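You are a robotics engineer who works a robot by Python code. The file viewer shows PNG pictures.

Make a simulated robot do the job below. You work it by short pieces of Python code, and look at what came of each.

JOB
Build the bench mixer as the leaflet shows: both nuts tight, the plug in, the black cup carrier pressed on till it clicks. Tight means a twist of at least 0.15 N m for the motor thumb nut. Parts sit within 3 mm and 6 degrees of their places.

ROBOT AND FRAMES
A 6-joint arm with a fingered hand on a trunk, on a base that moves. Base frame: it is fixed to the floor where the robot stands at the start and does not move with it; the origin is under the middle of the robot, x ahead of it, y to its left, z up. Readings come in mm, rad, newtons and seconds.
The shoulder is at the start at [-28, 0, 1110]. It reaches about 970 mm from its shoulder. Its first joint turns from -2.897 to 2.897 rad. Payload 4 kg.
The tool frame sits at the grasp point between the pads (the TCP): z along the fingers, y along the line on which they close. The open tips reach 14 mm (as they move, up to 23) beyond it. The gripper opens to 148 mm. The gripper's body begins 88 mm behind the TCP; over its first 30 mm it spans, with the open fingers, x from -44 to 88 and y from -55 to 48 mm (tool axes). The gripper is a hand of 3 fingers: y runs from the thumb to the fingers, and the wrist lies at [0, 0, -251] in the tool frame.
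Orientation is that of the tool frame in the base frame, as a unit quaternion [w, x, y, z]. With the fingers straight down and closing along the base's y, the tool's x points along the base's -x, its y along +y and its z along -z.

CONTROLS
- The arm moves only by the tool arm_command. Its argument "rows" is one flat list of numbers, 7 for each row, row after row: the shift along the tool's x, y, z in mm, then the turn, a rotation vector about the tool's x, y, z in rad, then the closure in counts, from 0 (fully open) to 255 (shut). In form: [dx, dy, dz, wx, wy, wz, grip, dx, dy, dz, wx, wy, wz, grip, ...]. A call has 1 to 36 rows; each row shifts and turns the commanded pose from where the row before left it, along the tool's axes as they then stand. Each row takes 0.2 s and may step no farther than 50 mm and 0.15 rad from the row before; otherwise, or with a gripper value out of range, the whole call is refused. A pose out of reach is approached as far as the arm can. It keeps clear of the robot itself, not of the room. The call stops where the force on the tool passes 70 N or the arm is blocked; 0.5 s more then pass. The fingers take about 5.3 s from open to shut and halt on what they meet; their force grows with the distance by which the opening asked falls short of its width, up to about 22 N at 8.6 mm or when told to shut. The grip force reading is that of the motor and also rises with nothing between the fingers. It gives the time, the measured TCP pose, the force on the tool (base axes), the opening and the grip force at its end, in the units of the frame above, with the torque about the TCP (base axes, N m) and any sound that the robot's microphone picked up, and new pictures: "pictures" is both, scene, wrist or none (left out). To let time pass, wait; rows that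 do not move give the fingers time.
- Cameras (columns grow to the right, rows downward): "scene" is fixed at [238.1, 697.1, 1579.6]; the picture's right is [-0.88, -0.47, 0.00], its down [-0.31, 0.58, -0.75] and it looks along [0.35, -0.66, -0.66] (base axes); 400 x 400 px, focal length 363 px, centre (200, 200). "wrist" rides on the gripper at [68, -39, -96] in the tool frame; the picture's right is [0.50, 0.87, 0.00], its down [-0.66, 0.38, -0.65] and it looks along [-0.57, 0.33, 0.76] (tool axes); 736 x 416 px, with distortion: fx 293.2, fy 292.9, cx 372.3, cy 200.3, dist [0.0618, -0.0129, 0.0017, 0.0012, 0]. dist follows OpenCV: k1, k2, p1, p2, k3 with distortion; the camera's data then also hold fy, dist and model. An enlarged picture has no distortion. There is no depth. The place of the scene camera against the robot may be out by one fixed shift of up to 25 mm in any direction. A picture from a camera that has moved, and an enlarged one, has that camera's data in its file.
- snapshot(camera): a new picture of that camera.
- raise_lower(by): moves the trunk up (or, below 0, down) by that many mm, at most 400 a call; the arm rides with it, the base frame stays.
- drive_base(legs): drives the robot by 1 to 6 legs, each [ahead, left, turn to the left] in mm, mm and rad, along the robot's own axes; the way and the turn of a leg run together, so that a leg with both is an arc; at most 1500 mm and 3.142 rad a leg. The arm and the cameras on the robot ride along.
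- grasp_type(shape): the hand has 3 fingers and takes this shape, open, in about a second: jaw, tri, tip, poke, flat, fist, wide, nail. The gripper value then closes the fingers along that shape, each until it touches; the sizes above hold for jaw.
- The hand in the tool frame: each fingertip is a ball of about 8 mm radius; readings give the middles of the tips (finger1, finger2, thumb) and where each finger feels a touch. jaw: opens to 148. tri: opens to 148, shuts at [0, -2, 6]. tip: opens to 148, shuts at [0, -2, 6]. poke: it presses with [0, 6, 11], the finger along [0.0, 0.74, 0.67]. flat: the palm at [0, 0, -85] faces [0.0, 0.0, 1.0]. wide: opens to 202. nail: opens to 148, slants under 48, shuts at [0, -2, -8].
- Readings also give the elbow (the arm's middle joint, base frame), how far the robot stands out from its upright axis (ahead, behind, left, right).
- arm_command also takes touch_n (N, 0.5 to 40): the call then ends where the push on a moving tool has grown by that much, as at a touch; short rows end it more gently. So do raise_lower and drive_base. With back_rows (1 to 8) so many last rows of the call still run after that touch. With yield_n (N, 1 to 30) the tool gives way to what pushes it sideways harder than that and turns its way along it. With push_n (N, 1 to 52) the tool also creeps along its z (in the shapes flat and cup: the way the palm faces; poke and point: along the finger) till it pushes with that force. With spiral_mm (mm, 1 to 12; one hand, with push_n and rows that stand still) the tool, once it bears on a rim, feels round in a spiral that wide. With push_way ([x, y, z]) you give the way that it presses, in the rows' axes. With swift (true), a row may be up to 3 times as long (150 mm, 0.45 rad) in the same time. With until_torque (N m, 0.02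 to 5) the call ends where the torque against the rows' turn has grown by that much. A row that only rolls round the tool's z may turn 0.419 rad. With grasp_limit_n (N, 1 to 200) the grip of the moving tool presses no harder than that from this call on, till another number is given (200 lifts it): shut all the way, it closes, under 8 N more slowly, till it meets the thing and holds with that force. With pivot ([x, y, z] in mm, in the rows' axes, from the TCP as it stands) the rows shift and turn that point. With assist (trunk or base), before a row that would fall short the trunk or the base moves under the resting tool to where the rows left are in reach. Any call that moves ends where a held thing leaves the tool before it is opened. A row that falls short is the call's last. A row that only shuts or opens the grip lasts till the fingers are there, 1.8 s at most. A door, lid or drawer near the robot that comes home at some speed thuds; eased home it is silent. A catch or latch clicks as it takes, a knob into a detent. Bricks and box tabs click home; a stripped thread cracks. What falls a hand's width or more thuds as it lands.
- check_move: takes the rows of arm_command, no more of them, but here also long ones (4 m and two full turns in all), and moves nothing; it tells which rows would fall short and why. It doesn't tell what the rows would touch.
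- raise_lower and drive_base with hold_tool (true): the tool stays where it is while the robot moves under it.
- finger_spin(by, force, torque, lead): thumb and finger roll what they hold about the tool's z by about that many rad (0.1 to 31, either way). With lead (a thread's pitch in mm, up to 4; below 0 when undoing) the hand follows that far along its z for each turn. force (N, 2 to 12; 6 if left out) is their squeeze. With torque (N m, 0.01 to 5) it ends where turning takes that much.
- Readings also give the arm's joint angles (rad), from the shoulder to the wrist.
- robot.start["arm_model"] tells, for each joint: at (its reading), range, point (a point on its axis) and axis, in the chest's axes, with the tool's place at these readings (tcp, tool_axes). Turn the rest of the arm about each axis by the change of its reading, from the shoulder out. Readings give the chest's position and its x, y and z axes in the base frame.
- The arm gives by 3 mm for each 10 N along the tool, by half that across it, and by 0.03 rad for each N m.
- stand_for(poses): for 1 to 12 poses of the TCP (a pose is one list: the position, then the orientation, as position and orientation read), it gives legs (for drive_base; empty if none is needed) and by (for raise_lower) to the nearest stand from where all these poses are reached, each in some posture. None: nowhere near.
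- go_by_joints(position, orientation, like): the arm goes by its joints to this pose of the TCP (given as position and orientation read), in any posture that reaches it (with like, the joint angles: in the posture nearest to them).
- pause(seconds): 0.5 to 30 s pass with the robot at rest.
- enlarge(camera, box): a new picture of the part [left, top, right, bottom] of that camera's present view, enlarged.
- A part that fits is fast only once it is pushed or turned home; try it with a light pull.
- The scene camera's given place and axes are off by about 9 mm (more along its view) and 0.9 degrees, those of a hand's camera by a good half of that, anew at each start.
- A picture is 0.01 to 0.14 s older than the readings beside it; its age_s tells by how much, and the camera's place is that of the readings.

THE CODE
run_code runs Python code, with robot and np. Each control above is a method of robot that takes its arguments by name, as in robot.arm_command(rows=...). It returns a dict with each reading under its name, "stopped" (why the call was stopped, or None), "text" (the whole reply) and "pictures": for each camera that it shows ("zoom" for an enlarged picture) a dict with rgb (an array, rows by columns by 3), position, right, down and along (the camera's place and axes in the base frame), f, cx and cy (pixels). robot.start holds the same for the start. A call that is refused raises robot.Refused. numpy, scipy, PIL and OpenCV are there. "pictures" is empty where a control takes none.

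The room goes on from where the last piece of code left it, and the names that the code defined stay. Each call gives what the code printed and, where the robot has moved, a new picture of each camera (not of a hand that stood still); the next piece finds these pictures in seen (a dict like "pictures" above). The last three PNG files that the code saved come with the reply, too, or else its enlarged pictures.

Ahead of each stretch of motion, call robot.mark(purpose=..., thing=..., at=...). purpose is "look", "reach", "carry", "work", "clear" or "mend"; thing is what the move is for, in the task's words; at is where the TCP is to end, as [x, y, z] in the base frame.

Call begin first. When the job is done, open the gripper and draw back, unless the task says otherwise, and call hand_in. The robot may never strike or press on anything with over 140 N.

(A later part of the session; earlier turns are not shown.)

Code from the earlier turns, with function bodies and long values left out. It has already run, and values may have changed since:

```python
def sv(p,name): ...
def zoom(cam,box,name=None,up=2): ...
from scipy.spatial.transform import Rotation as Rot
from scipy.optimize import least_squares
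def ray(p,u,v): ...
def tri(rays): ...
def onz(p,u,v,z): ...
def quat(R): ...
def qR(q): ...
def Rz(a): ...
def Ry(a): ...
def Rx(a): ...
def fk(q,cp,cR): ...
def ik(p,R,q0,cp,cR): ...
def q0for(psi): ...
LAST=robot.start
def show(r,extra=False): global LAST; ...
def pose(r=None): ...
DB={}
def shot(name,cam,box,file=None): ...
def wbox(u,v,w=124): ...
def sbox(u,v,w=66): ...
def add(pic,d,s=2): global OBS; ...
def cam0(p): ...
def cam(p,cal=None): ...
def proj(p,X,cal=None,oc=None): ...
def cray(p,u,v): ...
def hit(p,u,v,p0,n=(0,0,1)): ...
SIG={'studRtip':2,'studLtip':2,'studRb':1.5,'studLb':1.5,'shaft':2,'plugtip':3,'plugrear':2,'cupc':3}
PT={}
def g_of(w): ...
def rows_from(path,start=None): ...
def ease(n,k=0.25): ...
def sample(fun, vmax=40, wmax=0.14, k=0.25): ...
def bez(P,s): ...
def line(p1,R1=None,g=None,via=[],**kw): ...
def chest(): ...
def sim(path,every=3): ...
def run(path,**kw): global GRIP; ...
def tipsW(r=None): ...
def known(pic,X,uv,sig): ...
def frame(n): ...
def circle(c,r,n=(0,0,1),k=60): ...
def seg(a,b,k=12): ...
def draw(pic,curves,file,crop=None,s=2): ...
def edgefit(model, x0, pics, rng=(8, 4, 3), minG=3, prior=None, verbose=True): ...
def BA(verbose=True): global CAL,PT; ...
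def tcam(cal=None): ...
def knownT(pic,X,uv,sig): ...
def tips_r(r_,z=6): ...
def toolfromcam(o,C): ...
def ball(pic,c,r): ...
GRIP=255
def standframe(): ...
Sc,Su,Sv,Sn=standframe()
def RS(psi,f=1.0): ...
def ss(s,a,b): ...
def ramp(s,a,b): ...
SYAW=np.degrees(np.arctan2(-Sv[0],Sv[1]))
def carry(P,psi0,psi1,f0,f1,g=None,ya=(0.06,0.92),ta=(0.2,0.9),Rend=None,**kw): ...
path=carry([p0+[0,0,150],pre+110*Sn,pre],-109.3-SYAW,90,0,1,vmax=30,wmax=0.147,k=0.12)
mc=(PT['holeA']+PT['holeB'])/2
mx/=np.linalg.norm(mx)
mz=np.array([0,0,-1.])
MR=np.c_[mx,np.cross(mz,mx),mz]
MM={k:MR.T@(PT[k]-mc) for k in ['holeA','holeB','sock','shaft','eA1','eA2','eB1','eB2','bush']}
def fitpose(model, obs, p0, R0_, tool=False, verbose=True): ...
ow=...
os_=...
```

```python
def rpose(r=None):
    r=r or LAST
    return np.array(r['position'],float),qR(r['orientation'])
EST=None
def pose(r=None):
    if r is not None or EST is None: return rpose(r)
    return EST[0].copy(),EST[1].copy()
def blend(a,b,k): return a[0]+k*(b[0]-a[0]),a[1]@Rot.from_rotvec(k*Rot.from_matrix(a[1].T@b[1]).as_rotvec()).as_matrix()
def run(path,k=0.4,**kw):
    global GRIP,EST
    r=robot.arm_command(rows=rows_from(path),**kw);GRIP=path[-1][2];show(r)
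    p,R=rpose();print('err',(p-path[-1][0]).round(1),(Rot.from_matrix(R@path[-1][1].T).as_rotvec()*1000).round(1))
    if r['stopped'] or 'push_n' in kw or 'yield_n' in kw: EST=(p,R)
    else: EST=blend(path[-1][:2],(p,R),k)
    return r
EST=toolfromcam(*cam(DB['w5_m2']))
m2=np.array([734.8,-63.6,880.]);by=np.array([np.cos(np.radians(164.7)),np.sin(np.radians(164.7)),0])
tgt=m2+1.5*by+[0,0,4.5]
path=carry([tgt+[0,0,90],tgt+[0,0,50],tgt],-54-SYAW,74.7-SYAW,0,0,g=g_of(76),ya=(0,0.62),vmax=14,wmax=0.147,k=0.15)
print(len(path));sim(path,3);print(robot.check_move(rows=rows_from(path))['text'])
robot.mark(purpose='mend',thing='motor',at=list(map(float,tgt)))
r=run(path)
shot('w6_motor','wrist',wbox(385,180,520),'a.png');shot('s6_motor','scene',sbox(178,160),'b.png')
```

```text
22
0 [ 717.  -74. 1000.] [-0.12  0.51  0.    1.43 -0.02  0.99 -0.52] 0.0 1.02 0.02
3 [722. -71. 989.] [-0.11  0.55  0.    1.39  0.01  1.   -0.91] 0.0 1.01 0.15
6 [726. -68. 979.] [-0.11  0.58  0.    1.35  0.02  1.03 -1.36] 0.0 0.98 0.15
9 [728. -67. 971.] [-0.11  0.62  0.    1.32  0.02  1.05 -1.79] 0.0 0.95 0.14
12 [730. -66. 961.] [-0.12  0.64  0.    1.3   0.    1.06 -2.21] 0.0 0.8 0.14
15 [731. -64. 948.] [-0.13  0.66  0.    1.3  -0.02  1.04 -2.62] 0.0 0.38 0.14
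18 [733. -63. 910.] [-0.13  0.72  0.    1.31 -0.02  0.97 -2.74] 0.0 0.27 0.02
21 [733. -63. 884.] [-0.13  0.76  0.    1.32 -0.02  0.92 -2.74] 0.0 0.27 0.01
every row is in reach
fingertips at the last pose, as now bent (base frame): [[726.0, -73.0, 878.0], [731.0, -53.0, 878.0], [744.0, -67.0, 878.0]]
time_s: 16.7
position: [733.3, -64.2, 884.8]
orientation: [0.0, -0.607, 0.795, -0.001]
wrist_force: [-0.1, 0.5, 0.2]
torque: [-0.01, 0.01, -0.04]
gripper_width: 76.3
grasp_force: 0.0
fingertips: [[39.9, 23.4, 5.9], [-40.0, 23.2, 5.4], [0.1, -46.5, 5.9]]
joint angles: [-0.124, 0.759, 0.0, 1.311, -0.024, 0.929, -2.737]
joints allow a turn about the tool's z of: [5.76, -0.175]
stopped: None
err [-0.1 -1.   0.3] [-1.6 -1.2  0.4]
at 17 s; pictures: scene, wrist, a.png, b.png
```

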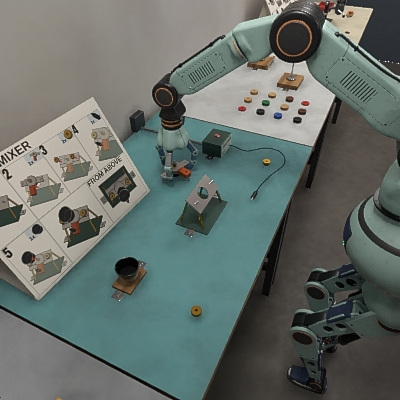

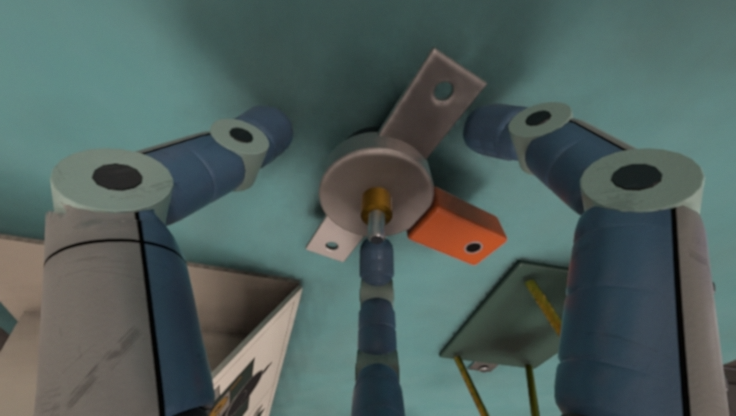

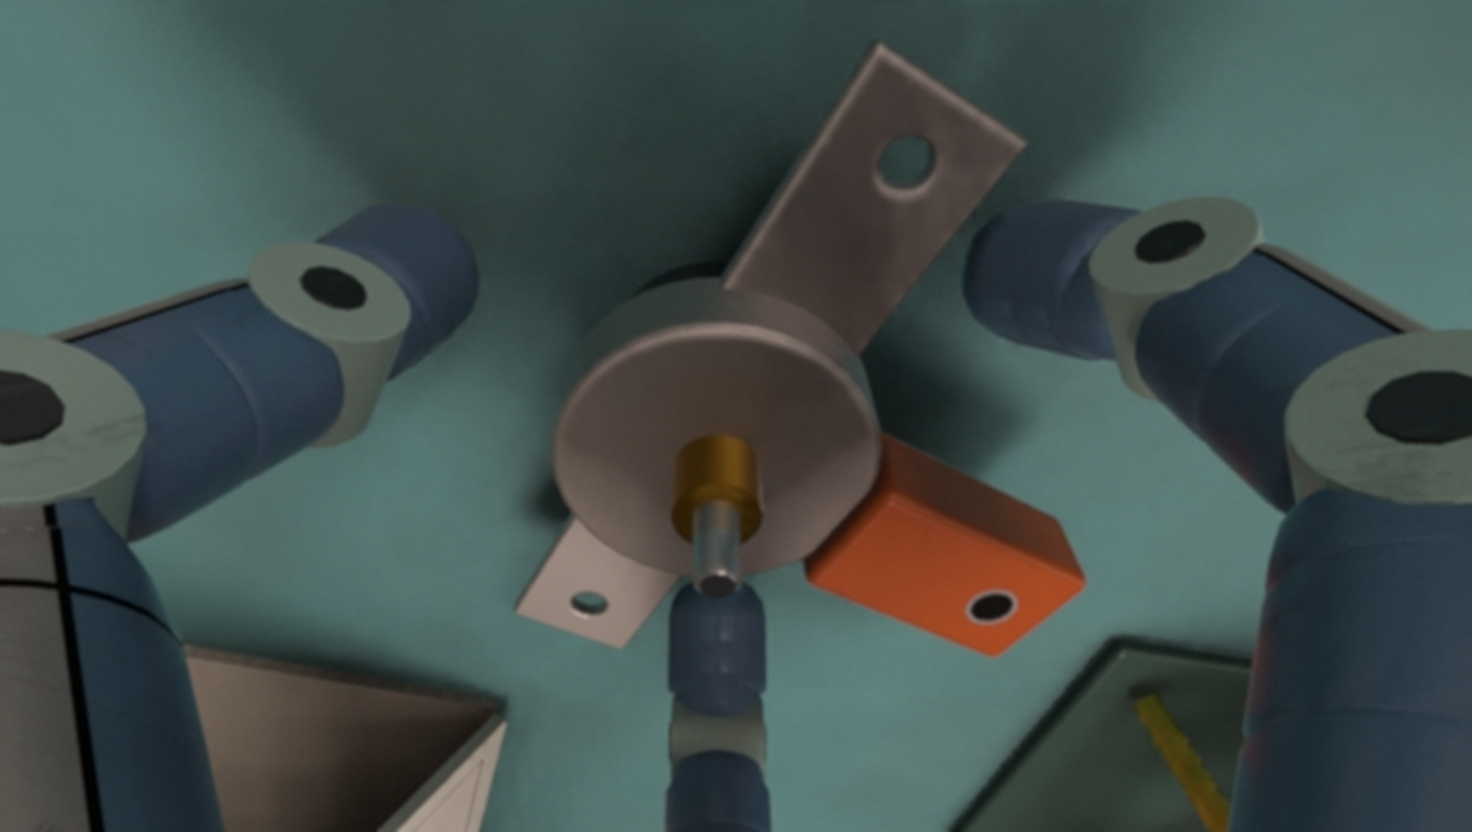

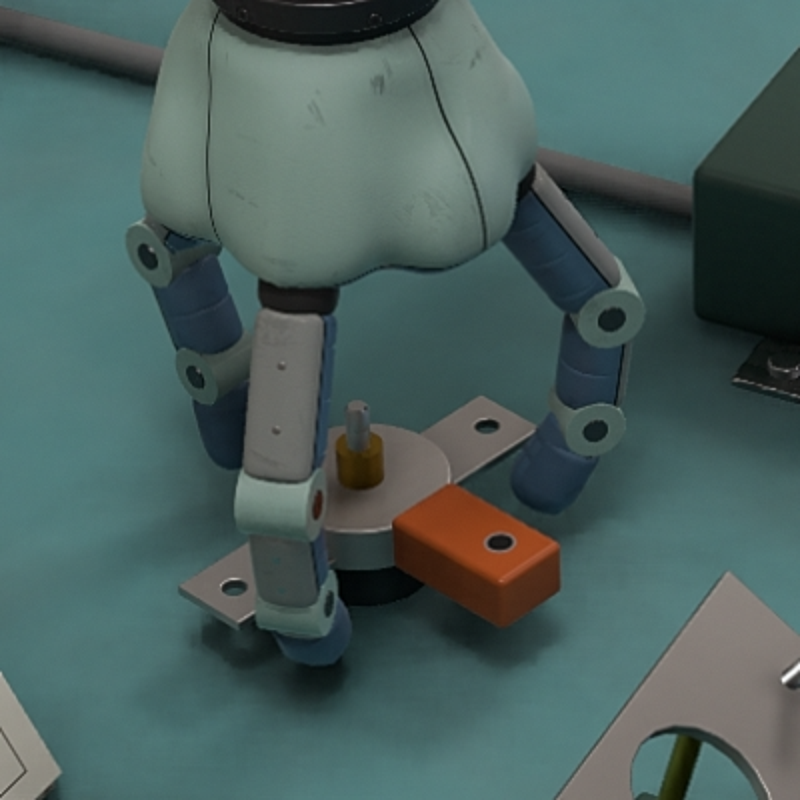

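```python
_cam=cam
def cam(p,cal=None):
    if p['cam']=='tool': return tcam(cal)
    return _cam(p,cal)
def T(pic):
    DB[pic+'T']=dict(DB[pic],cam='tool');return pic+'T'
o={'w6_motor':{'holeB':(905,164),'holeA':(590,603),'sock':(992,607),'shaft':(717,585),'eB2':(1027,143),'eB1':(879,43),'eA2':(621,649),'eA1':(514,611)}}
mt,MRt=fitpose(MM,o,[0,0,5],np.eye(3),tool=True);print(mt,np.degrees(Rot.from_matrix(MRt).as_rotvec()))
MC=[circle(MM['holeA'],3.3,k=30),circle(MM['holeB'],3.3,k=30),circle(MM['sock'],3.05,k=40),
    seg([28,-11,0.5],[52,-11,0.5]),seg([38,11,0.5],[52,11,0.5]),seg([54,-9,0.5],[54,9,0.5]),
    seg([-36,-11,0.5],[-52,-11,0.5]),seg([-42,11,0.5],[-52,11,0.5]),seg([-54,-9,0.5],[-54,9,0.5]),circle(MM['shaft'],2.6,k=20)]
def rigid(curves): return lambda x,pic:[x[:3]+c@Rot.from_rotvec(x[3:6]).as_matrix().T for c in curves]
def track(pic,x0,file=None,**kw):
    x=edgefit(rigid(MC),x0,[T(pic)],**kw);print(x[:3].round(2),np.degrees(x[3:]).round(2))
    if file: draw(pic+'T',rigid(MC)(x,0),file)
    return x
xm=track('w6_motor',np.r_[mt,Rot.from_matrix(MRt).as_rotvec()],'a.png',rng=(4,3))
x4=track('w4_motor',np.r_[0,0,12,0,0,0],'b.png',rng=(10,6,4,3))
```

```text
res [ 1.5  0.1 -1.3  1.1 -0.2 -0.1 -0.1 -0.9 -0.1  0.5 -0.7 -0.5  0.9 -0.5  0.2 -0. ]
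[-0.681  0.181  4.705] [-0.3   -0.164 -0.091]
fit [-0.709  0.112  4.48  -0.003  0.004 -0.004] n 196 med 0.44 inl 0.72
[-0.71  0.11  4.48] [-0.17  0.25 -0.24]
fit [ 0.002  0.541 12.121  0.027  0.004  0.017] n 196 med 0.41 inl 0.85
[ 0.    0.54 12.12] [1.56 0.21 0.96]
at 17 s; pictures: a.png, b.png
```

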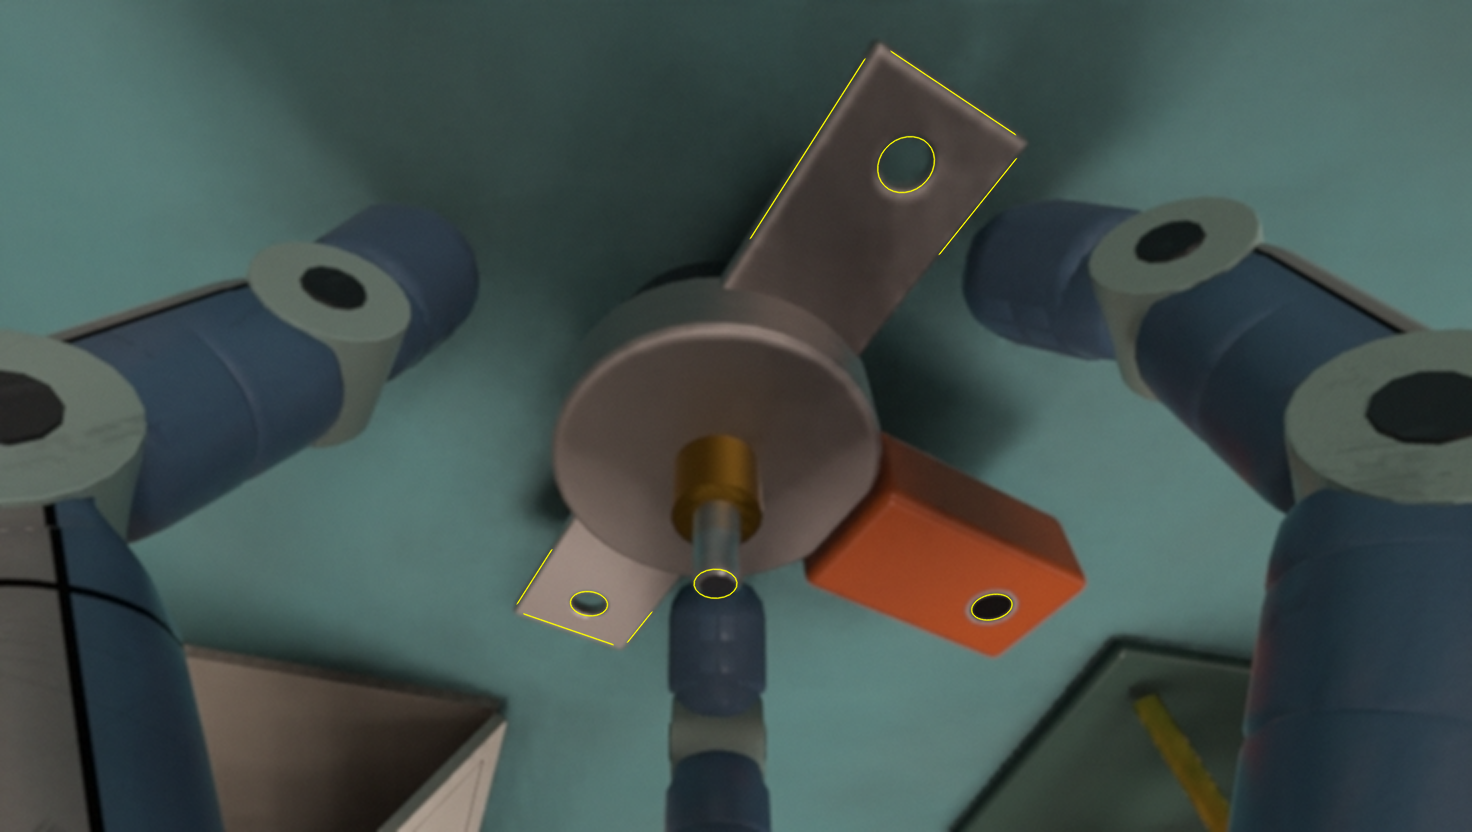

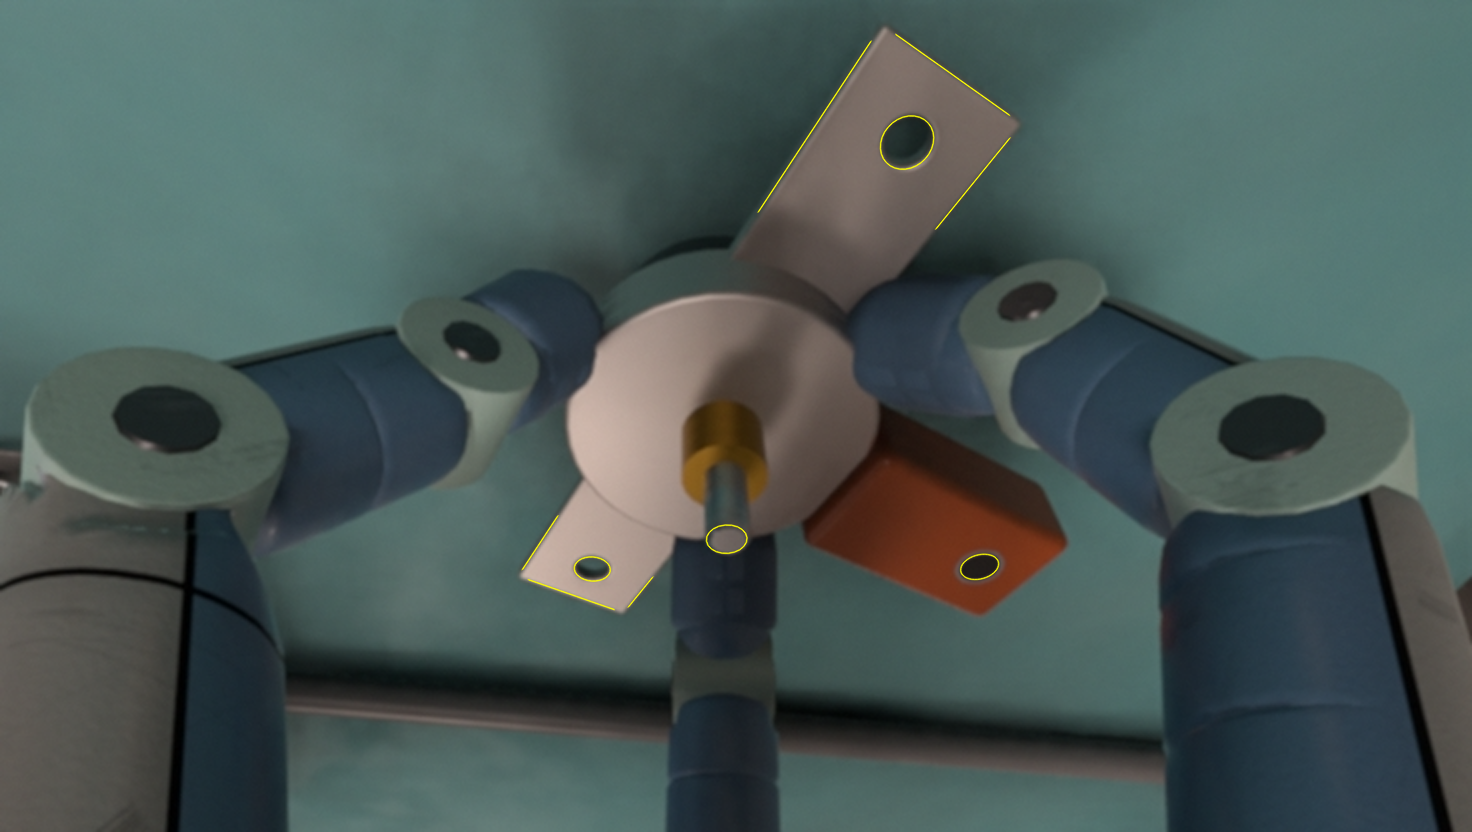

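```python
def rel(d=(0,0,0),w=(0,0,0),g=None,base=None):
    p,R=base[:2] if base is not None else pose()
    return (p+R@np.array(d,float),R@Rot.from_rotvec(w).as_matrix(),GRIP if g is None else g)
a=rel([-0.5,1.2,0.3],g=255)
r=run([a,a,a],grasp_limit_n=12)
shot('w7_motor','wrist',wbox(385,180,520));shot('s7_motor','scene',sbox(178,160),'b.png')
xm=track('w7_motor',xm,'a.png',rng=(10,6,4,3))
```

```text
time_s: 17.8
position: [733.8, -62.3, 883.9]
orientation: [0.0, -0.607, 0.795, -0.001]
wrist_force: [-1.1, 0.6, -0.3]
mean force: [-0.2, 0.11, 0.3]
torque: [0.01, 0.0, -0.01]
gripper_width: 48.9
grasp_force: 0.1
fingertips: [[30.2, 16.3, 6.6], [-27.9, 16.9, 6.2], [0.2, -31.6, 6.3]]
touch: [-, [-27.5, 8.1, 5.5], [1.0, -25.0, 5.5]]
joint angles: [-0.126, 0.757, 0.0, 1.314, -0.024, 0.927, -2.735]
joints allow a turn about the tool's z of: [5.76, -0.175]
stopped: None
err [ 1.5  0.5 -0.4] [-1.  -0.7  0.3]
fit [ 0.469 -1.559  4.564 -0.003  0.001  0.021] n 196 med 0.44 inl 0.72
[ 0.47 -1.56  4.56] [-0.16  0.03  1.19]
at 18 s; pictures: scene, wrist, b.png, a.png
```

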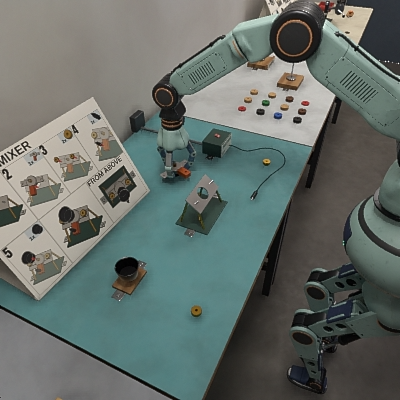

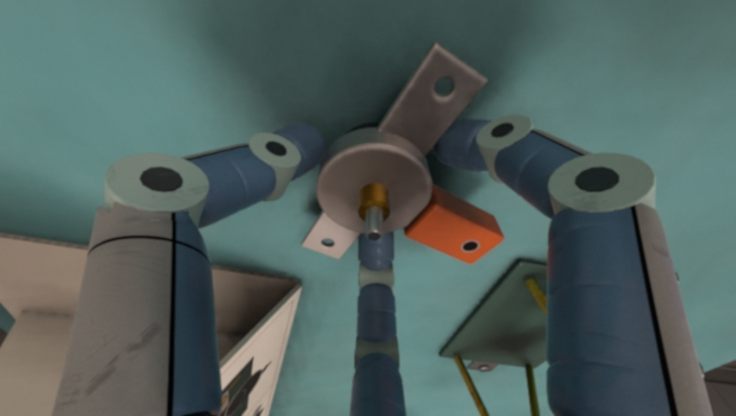

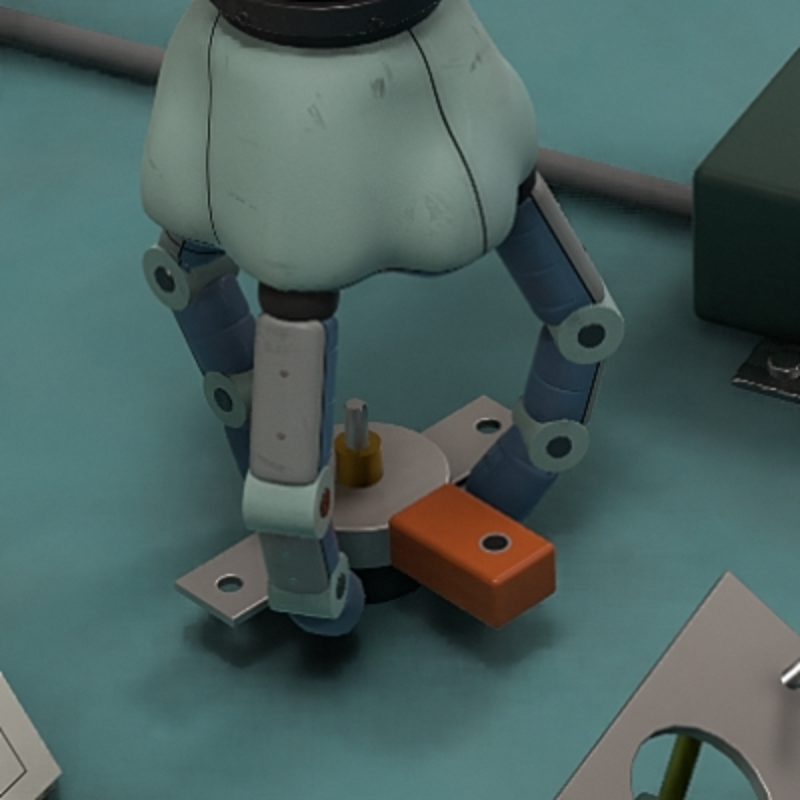

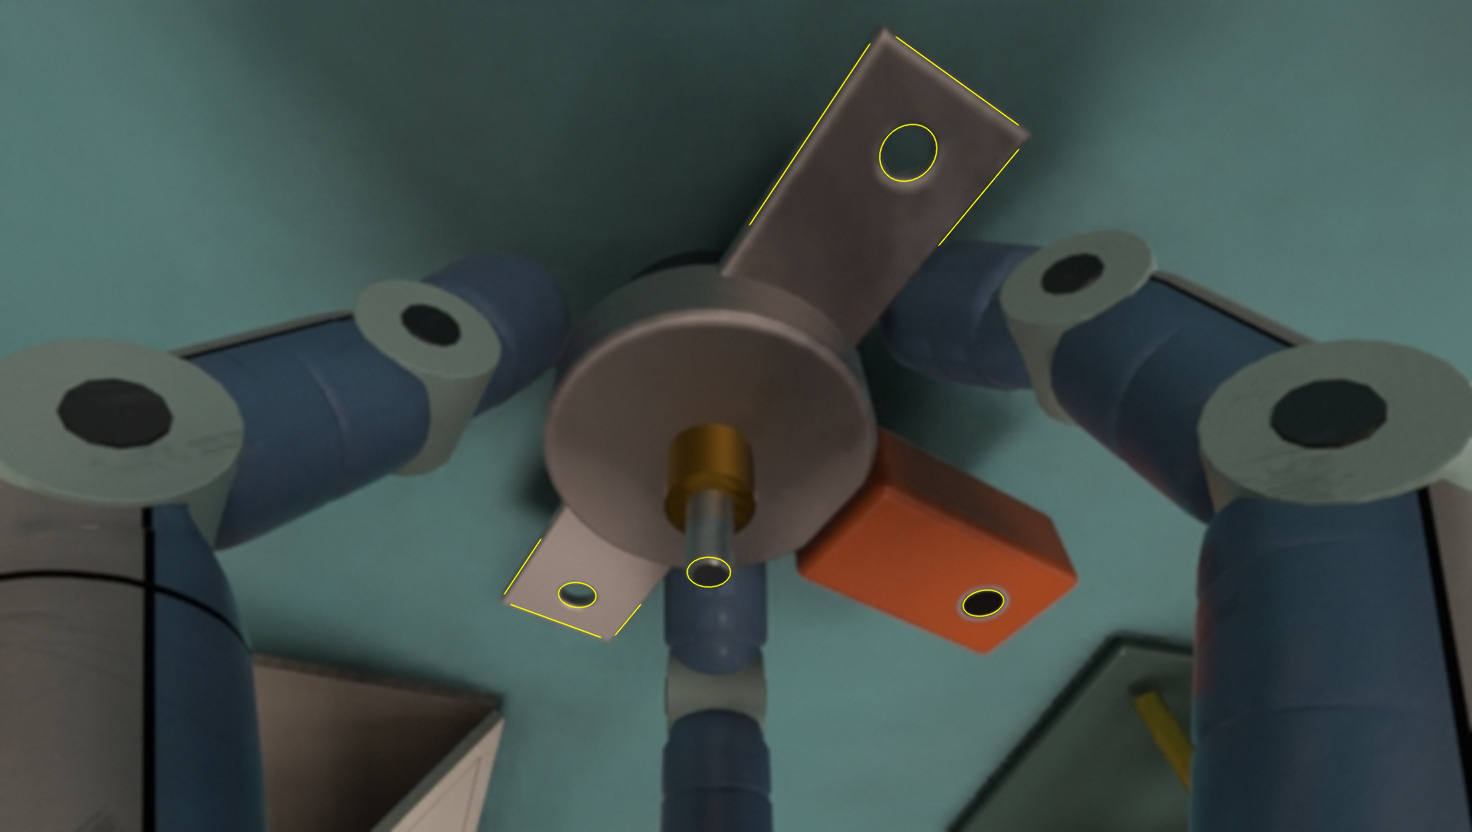

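```python
a=rel(g=255)
r=run([a,a],grasp_limit_n=12)
shot('w7_motor','wrist',wbox(385,180,520))
xm=track('w7_motor',xm,'a.png',rng=(10,6,4,3))
```

```text
time_s: 18.7
position: [733.9, -62.3, 883.5]
orientation: [0.0, -0.607, 0.795, -0.001]
wrist_force: [-0.1, 0.1, 0.9]
mean force: [-0.28, 0.13, 0.11]
torque: [0.03, 0.02, 0.02]
gripper_width: 44.4
grasp_force: 12.1
fingertips: [[21.5, 13.4, 5.1], [-23.7, 14.8, 5.5], [0.2, -31.6, 6.3]]
touch: [[17.3, 8.8, 5.0], [-20.5, 10.4, 5.4], [-1.2, -26.0, 5.0]]
joint angles: [-0.126, 0.757, 0.0, 1.314, -0.024, 0.925, -2.735]
joints allow a turn about the tool's z of: [5.76, -0.175]
stopped: None
err [ 1.   0.3 -0.7] [-0.6 -0.4  0.2]
fit [-2.908 -2.926  4.283 -0.009  0.006 -0.028] n 194 med 0.43 inl 0.77
[-2.91 -2.93  4.28] [-0.52  0.35 -1.6 ]
at 19 s; pictures: scene, wrist, a.png
```

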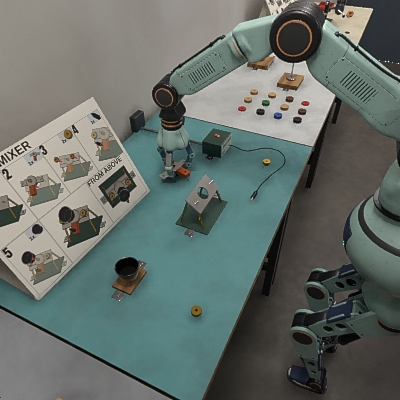

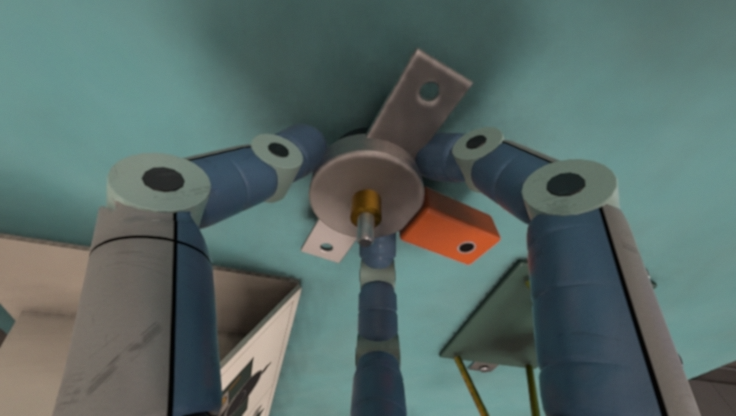

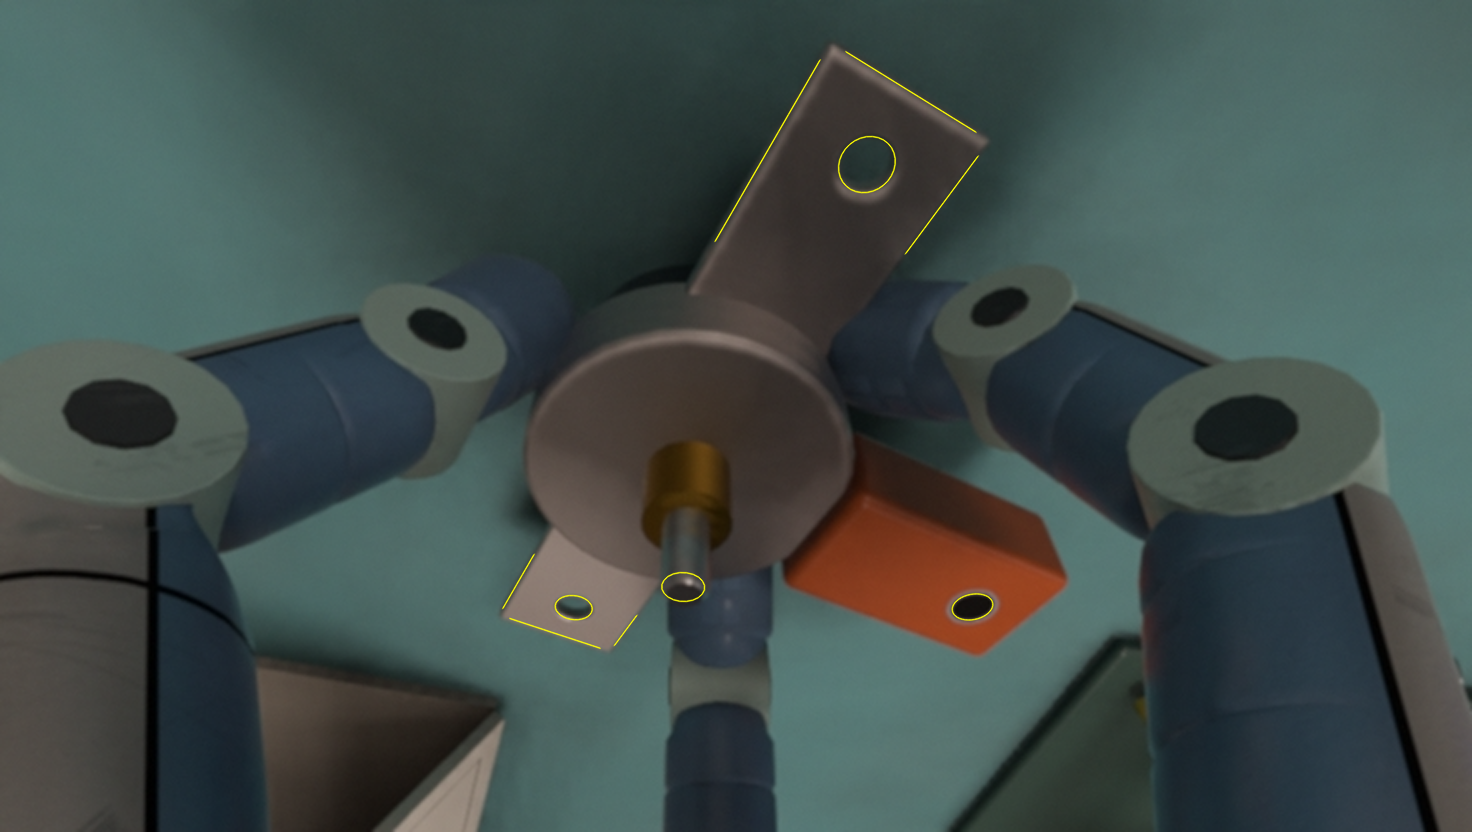

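```python
robot.mark(purpose='carry',thing='motor',at=list(map(float,Sc+15*Sn)))
p0,Ra=pose()
r=run(line(p0+[0,0,15],vmax=4))
shot('w8_motor','wrist',wbox(385,180,520))
xm=track('w8_motor',xm,'a.png',rng=(8,4,3))
```

```text
time_s: 20.2
position: [734.7, -63.1, 899.2]
orientation: [0.0, -0.607, 0.795, -0.001]
wrist_force: [-0.3, -0.2, -0.6]
torque: [-0.02, 0.0, 0.03]
gripper_width: 44.8
grasp_force: 12.1
fingertips: [[21.5, 13.4, 5.1], [-24.1, 13.9, 4.7], [0.3, -32.2, 4.7]]
touch: [[16.9, 9.0, 4.8], [-20.6, 9.8, 4.8], [-1.1, -27.2, 4.7]]
joint angles: [-0.126, 0.735, 0.0, 1.312, -0.024, 0.949, -2.735]
joints allow a turn about the tool's z of: [5.76, -0.175]
stopped: None
err [ 1.4 -0.6  0.3] [-0.3 -0.3  0.1]
fit [-2.97  -3.472  3.661 -0.002  0.028 -0.022] n 195 med 0.31 inl 0.79
[-2.97 -3.47  3.66] [-0.14  1.62 -1.26]
at 20 s; pictures: scene, wrist, a.png
```

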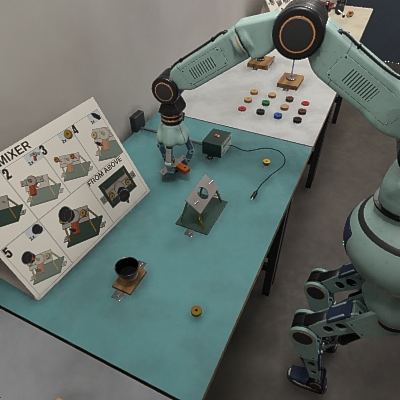

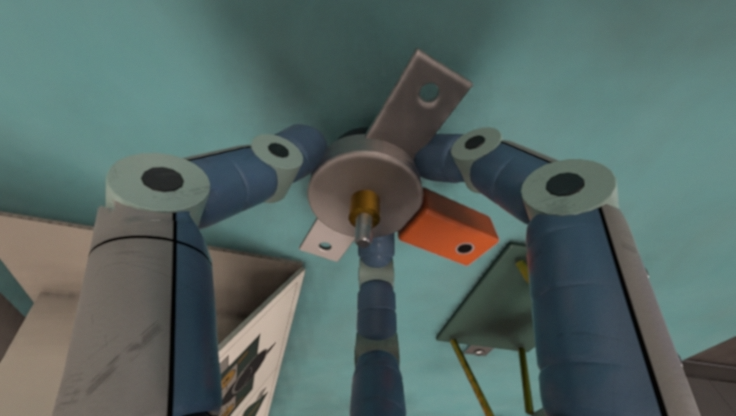

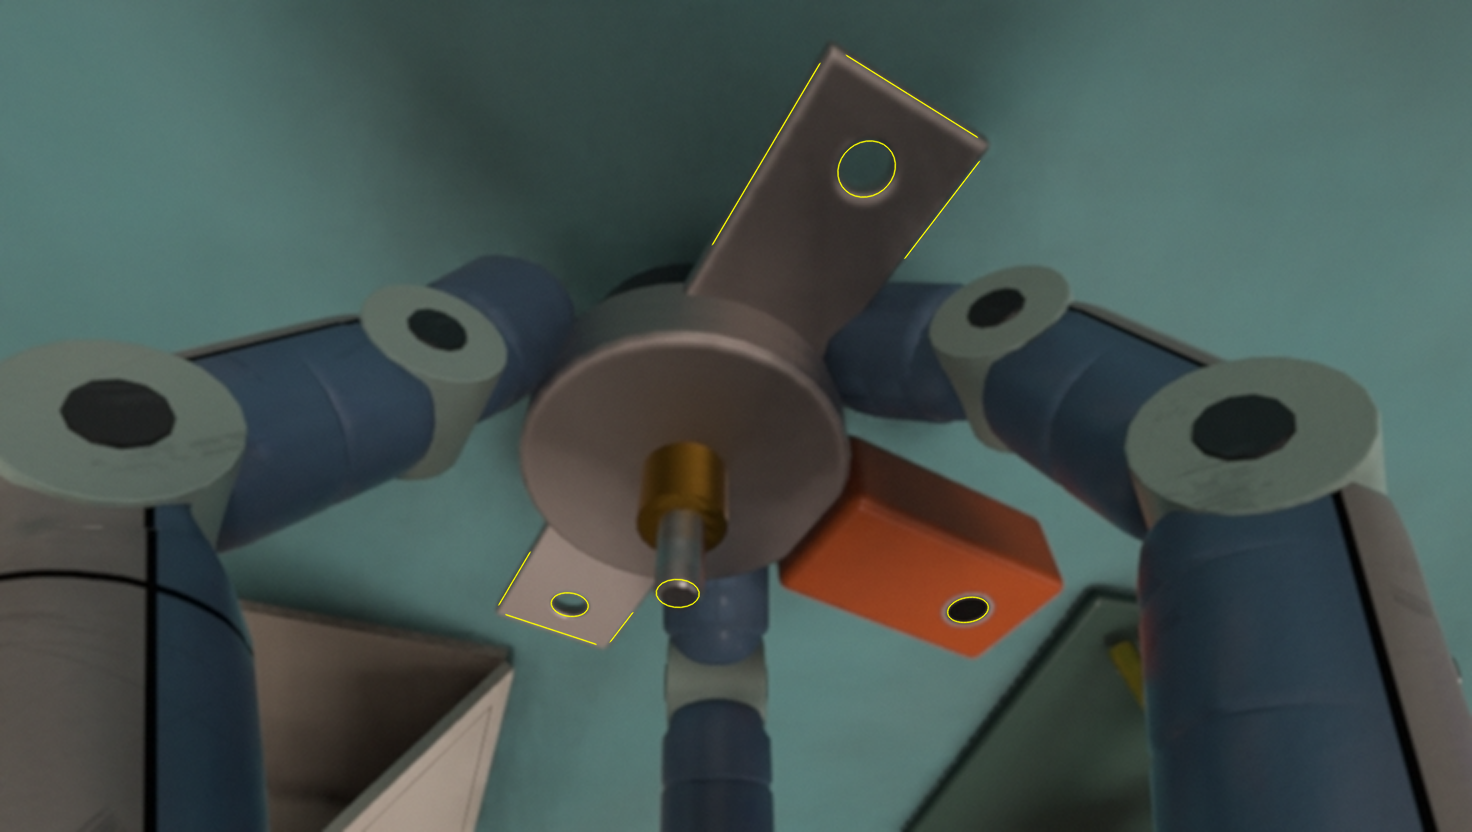

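```python
def tool_for(x,po,Ro):
    Rm=Rot.from_rotvec(x[3:6]).as_matrix();R=Ro@Rm.T;return po-R@x[:3],R
pt,Rt=tool_for(xm,Sc+32*Sn,RS(90))
p0,Ra=pose()
path=carry([p0+[0,0,150],pt+115*Sn,pt],74.7-SYAW,90,0,1,Rend=Rt,vmax=22,wmax=0.08,k=0.25)
mpts=np.r_[circle([0,0,20],17,k=12),[[54,11,3],[54,-11,3],[-54,11,3],[-54,-11,3],[10,58,3],[-10,58,3]],seg([-54,0,3],[54,0,3],9)]
for i,(p,R,g) in enumerate(path):
    Q=p+(xm[:3]+mpts)@R.T-Sc;u,v,h=Q@Su,Q@Sv,Q@Sn
    d=np.sqrt(np.maximum(np.abs(u)-26,0)**2+np.maximum(np.abs(v)-58,0)**2+np.maximum(np.abs(h+2)-2,0)**2)
    ds=np.sqrt(u**2+(np.abs(v)-45)**2+np.maximum(np.abs(h-8)-8,0)**2)
    print(i,p.round(0),d.min().round(0),ds.min().round(0),end=' | ')
print();sim(path,3);print(robot.check_move(rows=rows_from(path))['text'])
r=run(path)
shot('w9_motor','wrist',wbox(385,150,520),'a.png');shot('s9_motor','scene',sbox(205,188),'b.png')
xm=track('w9_motor',xm,rng=(8,4,3))
```

```text
0 [734. -63. 904.] 99.0 119.0 | 1 [733. -62. 914.] 94.0 115.0 | 2 [731. -61. 927.] 87.0 111.0 | 3 [725. -59. 944.] 78.0 104.0 | 4 [716. -55. 962.] 67.0 96.0 | 5 [704. -49. 978.] 59.0 88.0 | 6 [689. -42. 991.] 52.0 81.0 | 7 [ 673.  -34. 1002.] 49.0 71.0 | 8 [ 656.  -26. 1011.] 50.0 63.0 | 9 [ 638.  -17. 1017.] 51.0 57.0 | 10 [ 620.   -8. 1021.] 47.0 55.0 | 11 [ 603.    1. 1023.] 47.0 56.0 | 12 [ 587.   10. 1022.] 49.0 51.0 | 13 [ 573.   19. 1020.] 52.0 47.0 | 14 [ 559.   28. 1014.] 53.0 45.0 | 15 [ 547.   38. 1002.] 50.0 41.0 | 16 [544.  45. 986.] 39.0 34.0 | 17 [548.  48. 973.] 26.0 27.0 | 18 [553.  49. 965.] 17.0 18.0 | 19 [555.  49. 961.] 12.0 13.0 | 
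0 [734. -63. 904.] [-0.13  0.73  0.    1.31 -0.02  0.96 -2.73] 0.0 0.27 0.01
3 [725. -59. 944.] [-0.14  0.65  0.    1.33 -0.03  1.01 -2.73] 0.0 0.27 0.04
6 [689. -42. 991.] [-0.18  0.49  0.    1.48 -0.03  1.   -2.73] 0.0 0.28 0.07
9 [ 638.  -17. 1017.] [-0.26  0.27  0.    1.79 -0.1   0.76 -2.67] 0.0 0.33 0.11
12 [ 587.   10. 1022.] [-0.39  0.09  0.    2.11 -0.39  0.46 -2.37] 0.0 0.45 0.15
15 [ 547.   38. 1002.] [-0.56  0.05  0.    2.37 -1.46  0.33 -1.25] 0.0 0.2 0.49
18 [553.  49. 965.] [-0.58  0.17  0.    2.38 -1.86  0.37 -0.83] 0.0 0.18 0.06
19 [555.  49. 961.] [-0.57  0.18  0.    2.38 -1.89  0.37 -0.8 ] 0.0 0.19 0.03
every row is in reach
fingertips at the last pose, as now bent (base frame): [[548.0, 27.0, 948.0], [546.0, 72.0, 949.0], [583.0, 48.0, 975.0]]
time_s: 24.5
position: [554.1, 48.1, 961.0]
orientation: [-0.232, 0.678, -0.668, 0.199]
wrist_force: [-0.8, -0.3, -1.4]
torque: [-0.02, 0.01, 0.03]
gripper_width: 44.8
grasp_force: 12.6
fingertips: [[21.4, 10.9, 5.0], [-24.7, 13.1, 4.7], [0.4, -33.3, 6.1]]
touch: [[18.2, 7.0, 4.7], [-21.1, 8.8, 4.3], [-0.5, -27.8, 5.8]]
joint angles: [-0.564, 0.178, 0.0, 2.375, -1.885, 0.353, -0.815]
joints allow a turn about the tool's z of: [3.84, -2.094]
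stopped: None
err [-1.4 -1.   0.3] [4.1 6.3 0.7]
fit [-2.774 -4.439  3.709  0.002  0.011 -0.028] n 193 med 0.34 inl 0.68
[-2.77 -4.44  3.71] [ 0.12  0.65 -1.6 ]
at 25 s; pictures: scene, wrist, a.png, b.png
```

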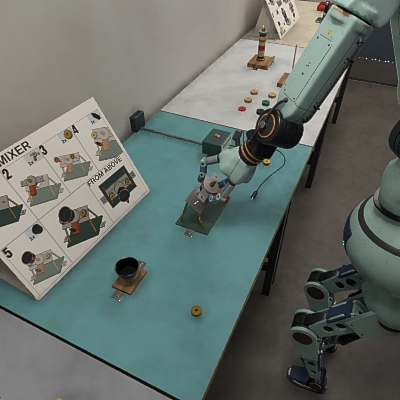

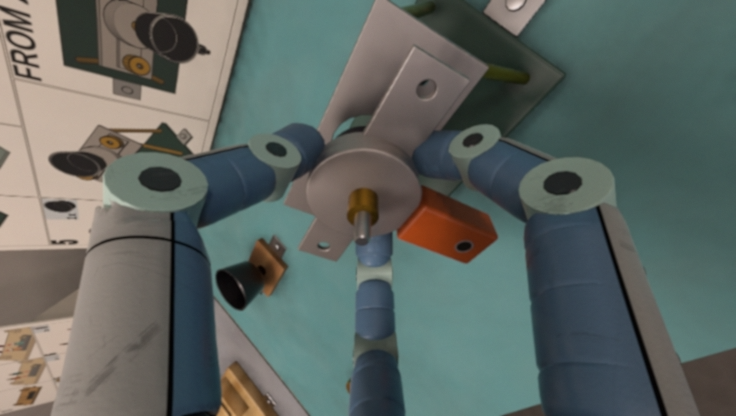

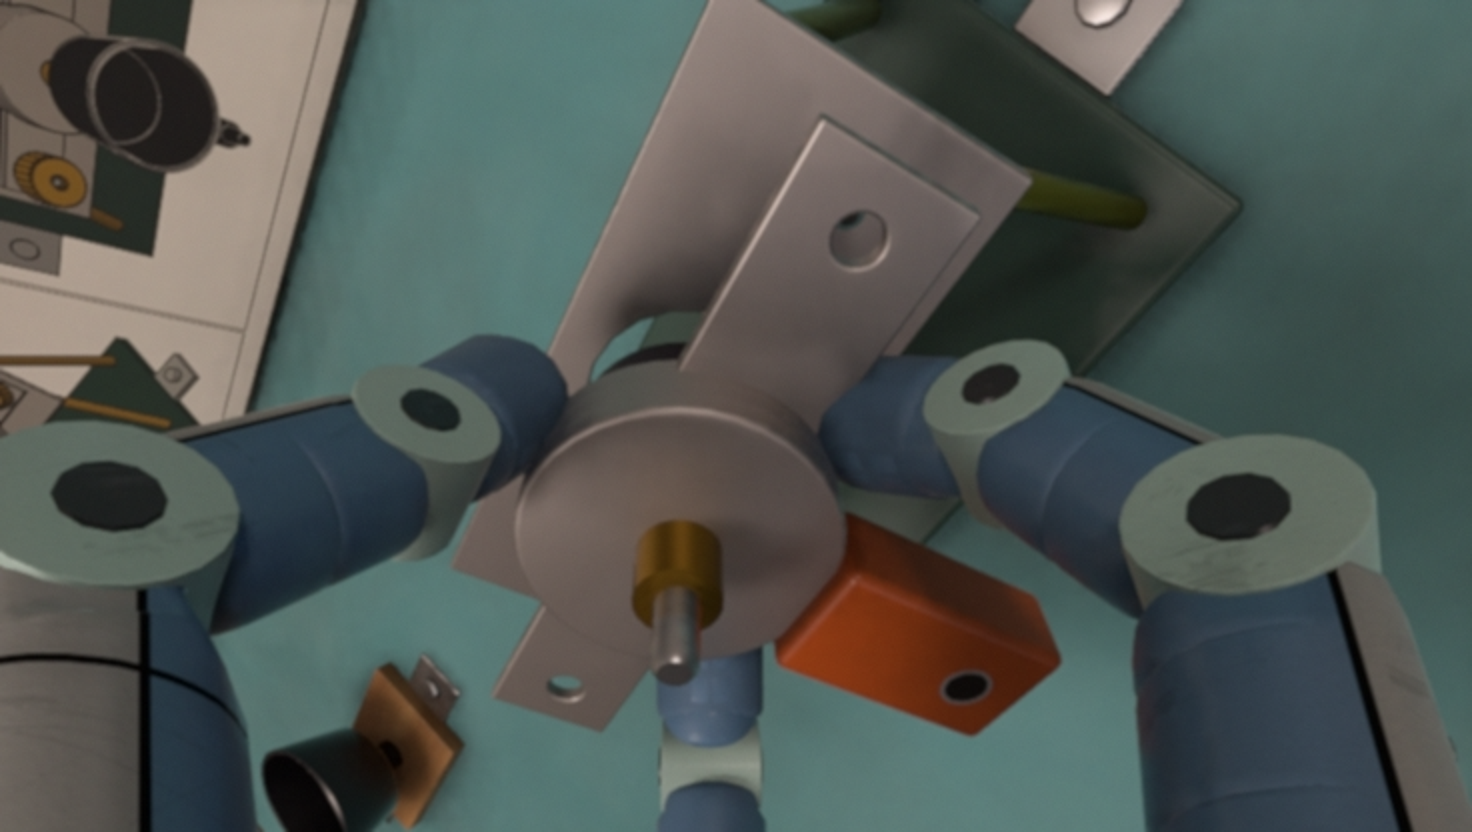

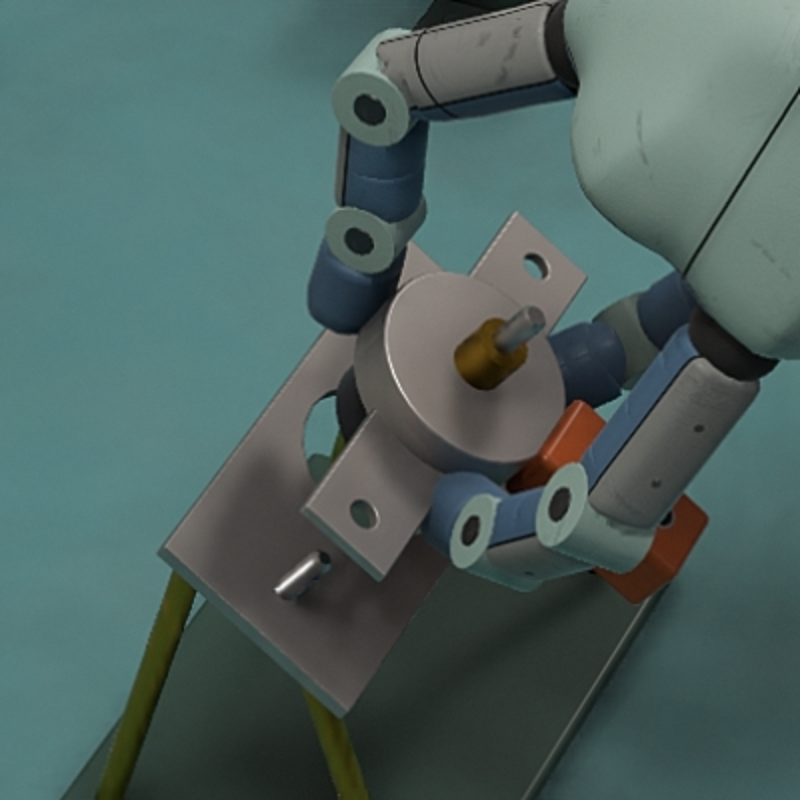

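```python
shot('w9_top','wrist',wbox(450,60,260),'a.png');shot('w9_cup','wrist',wbox(290,250,230),'b.png');shot('w9_leaf','wrist',[0,0,250,260],'c.png')
```

```text
at 25 s; pictures: a.png, b.png, c.png
```

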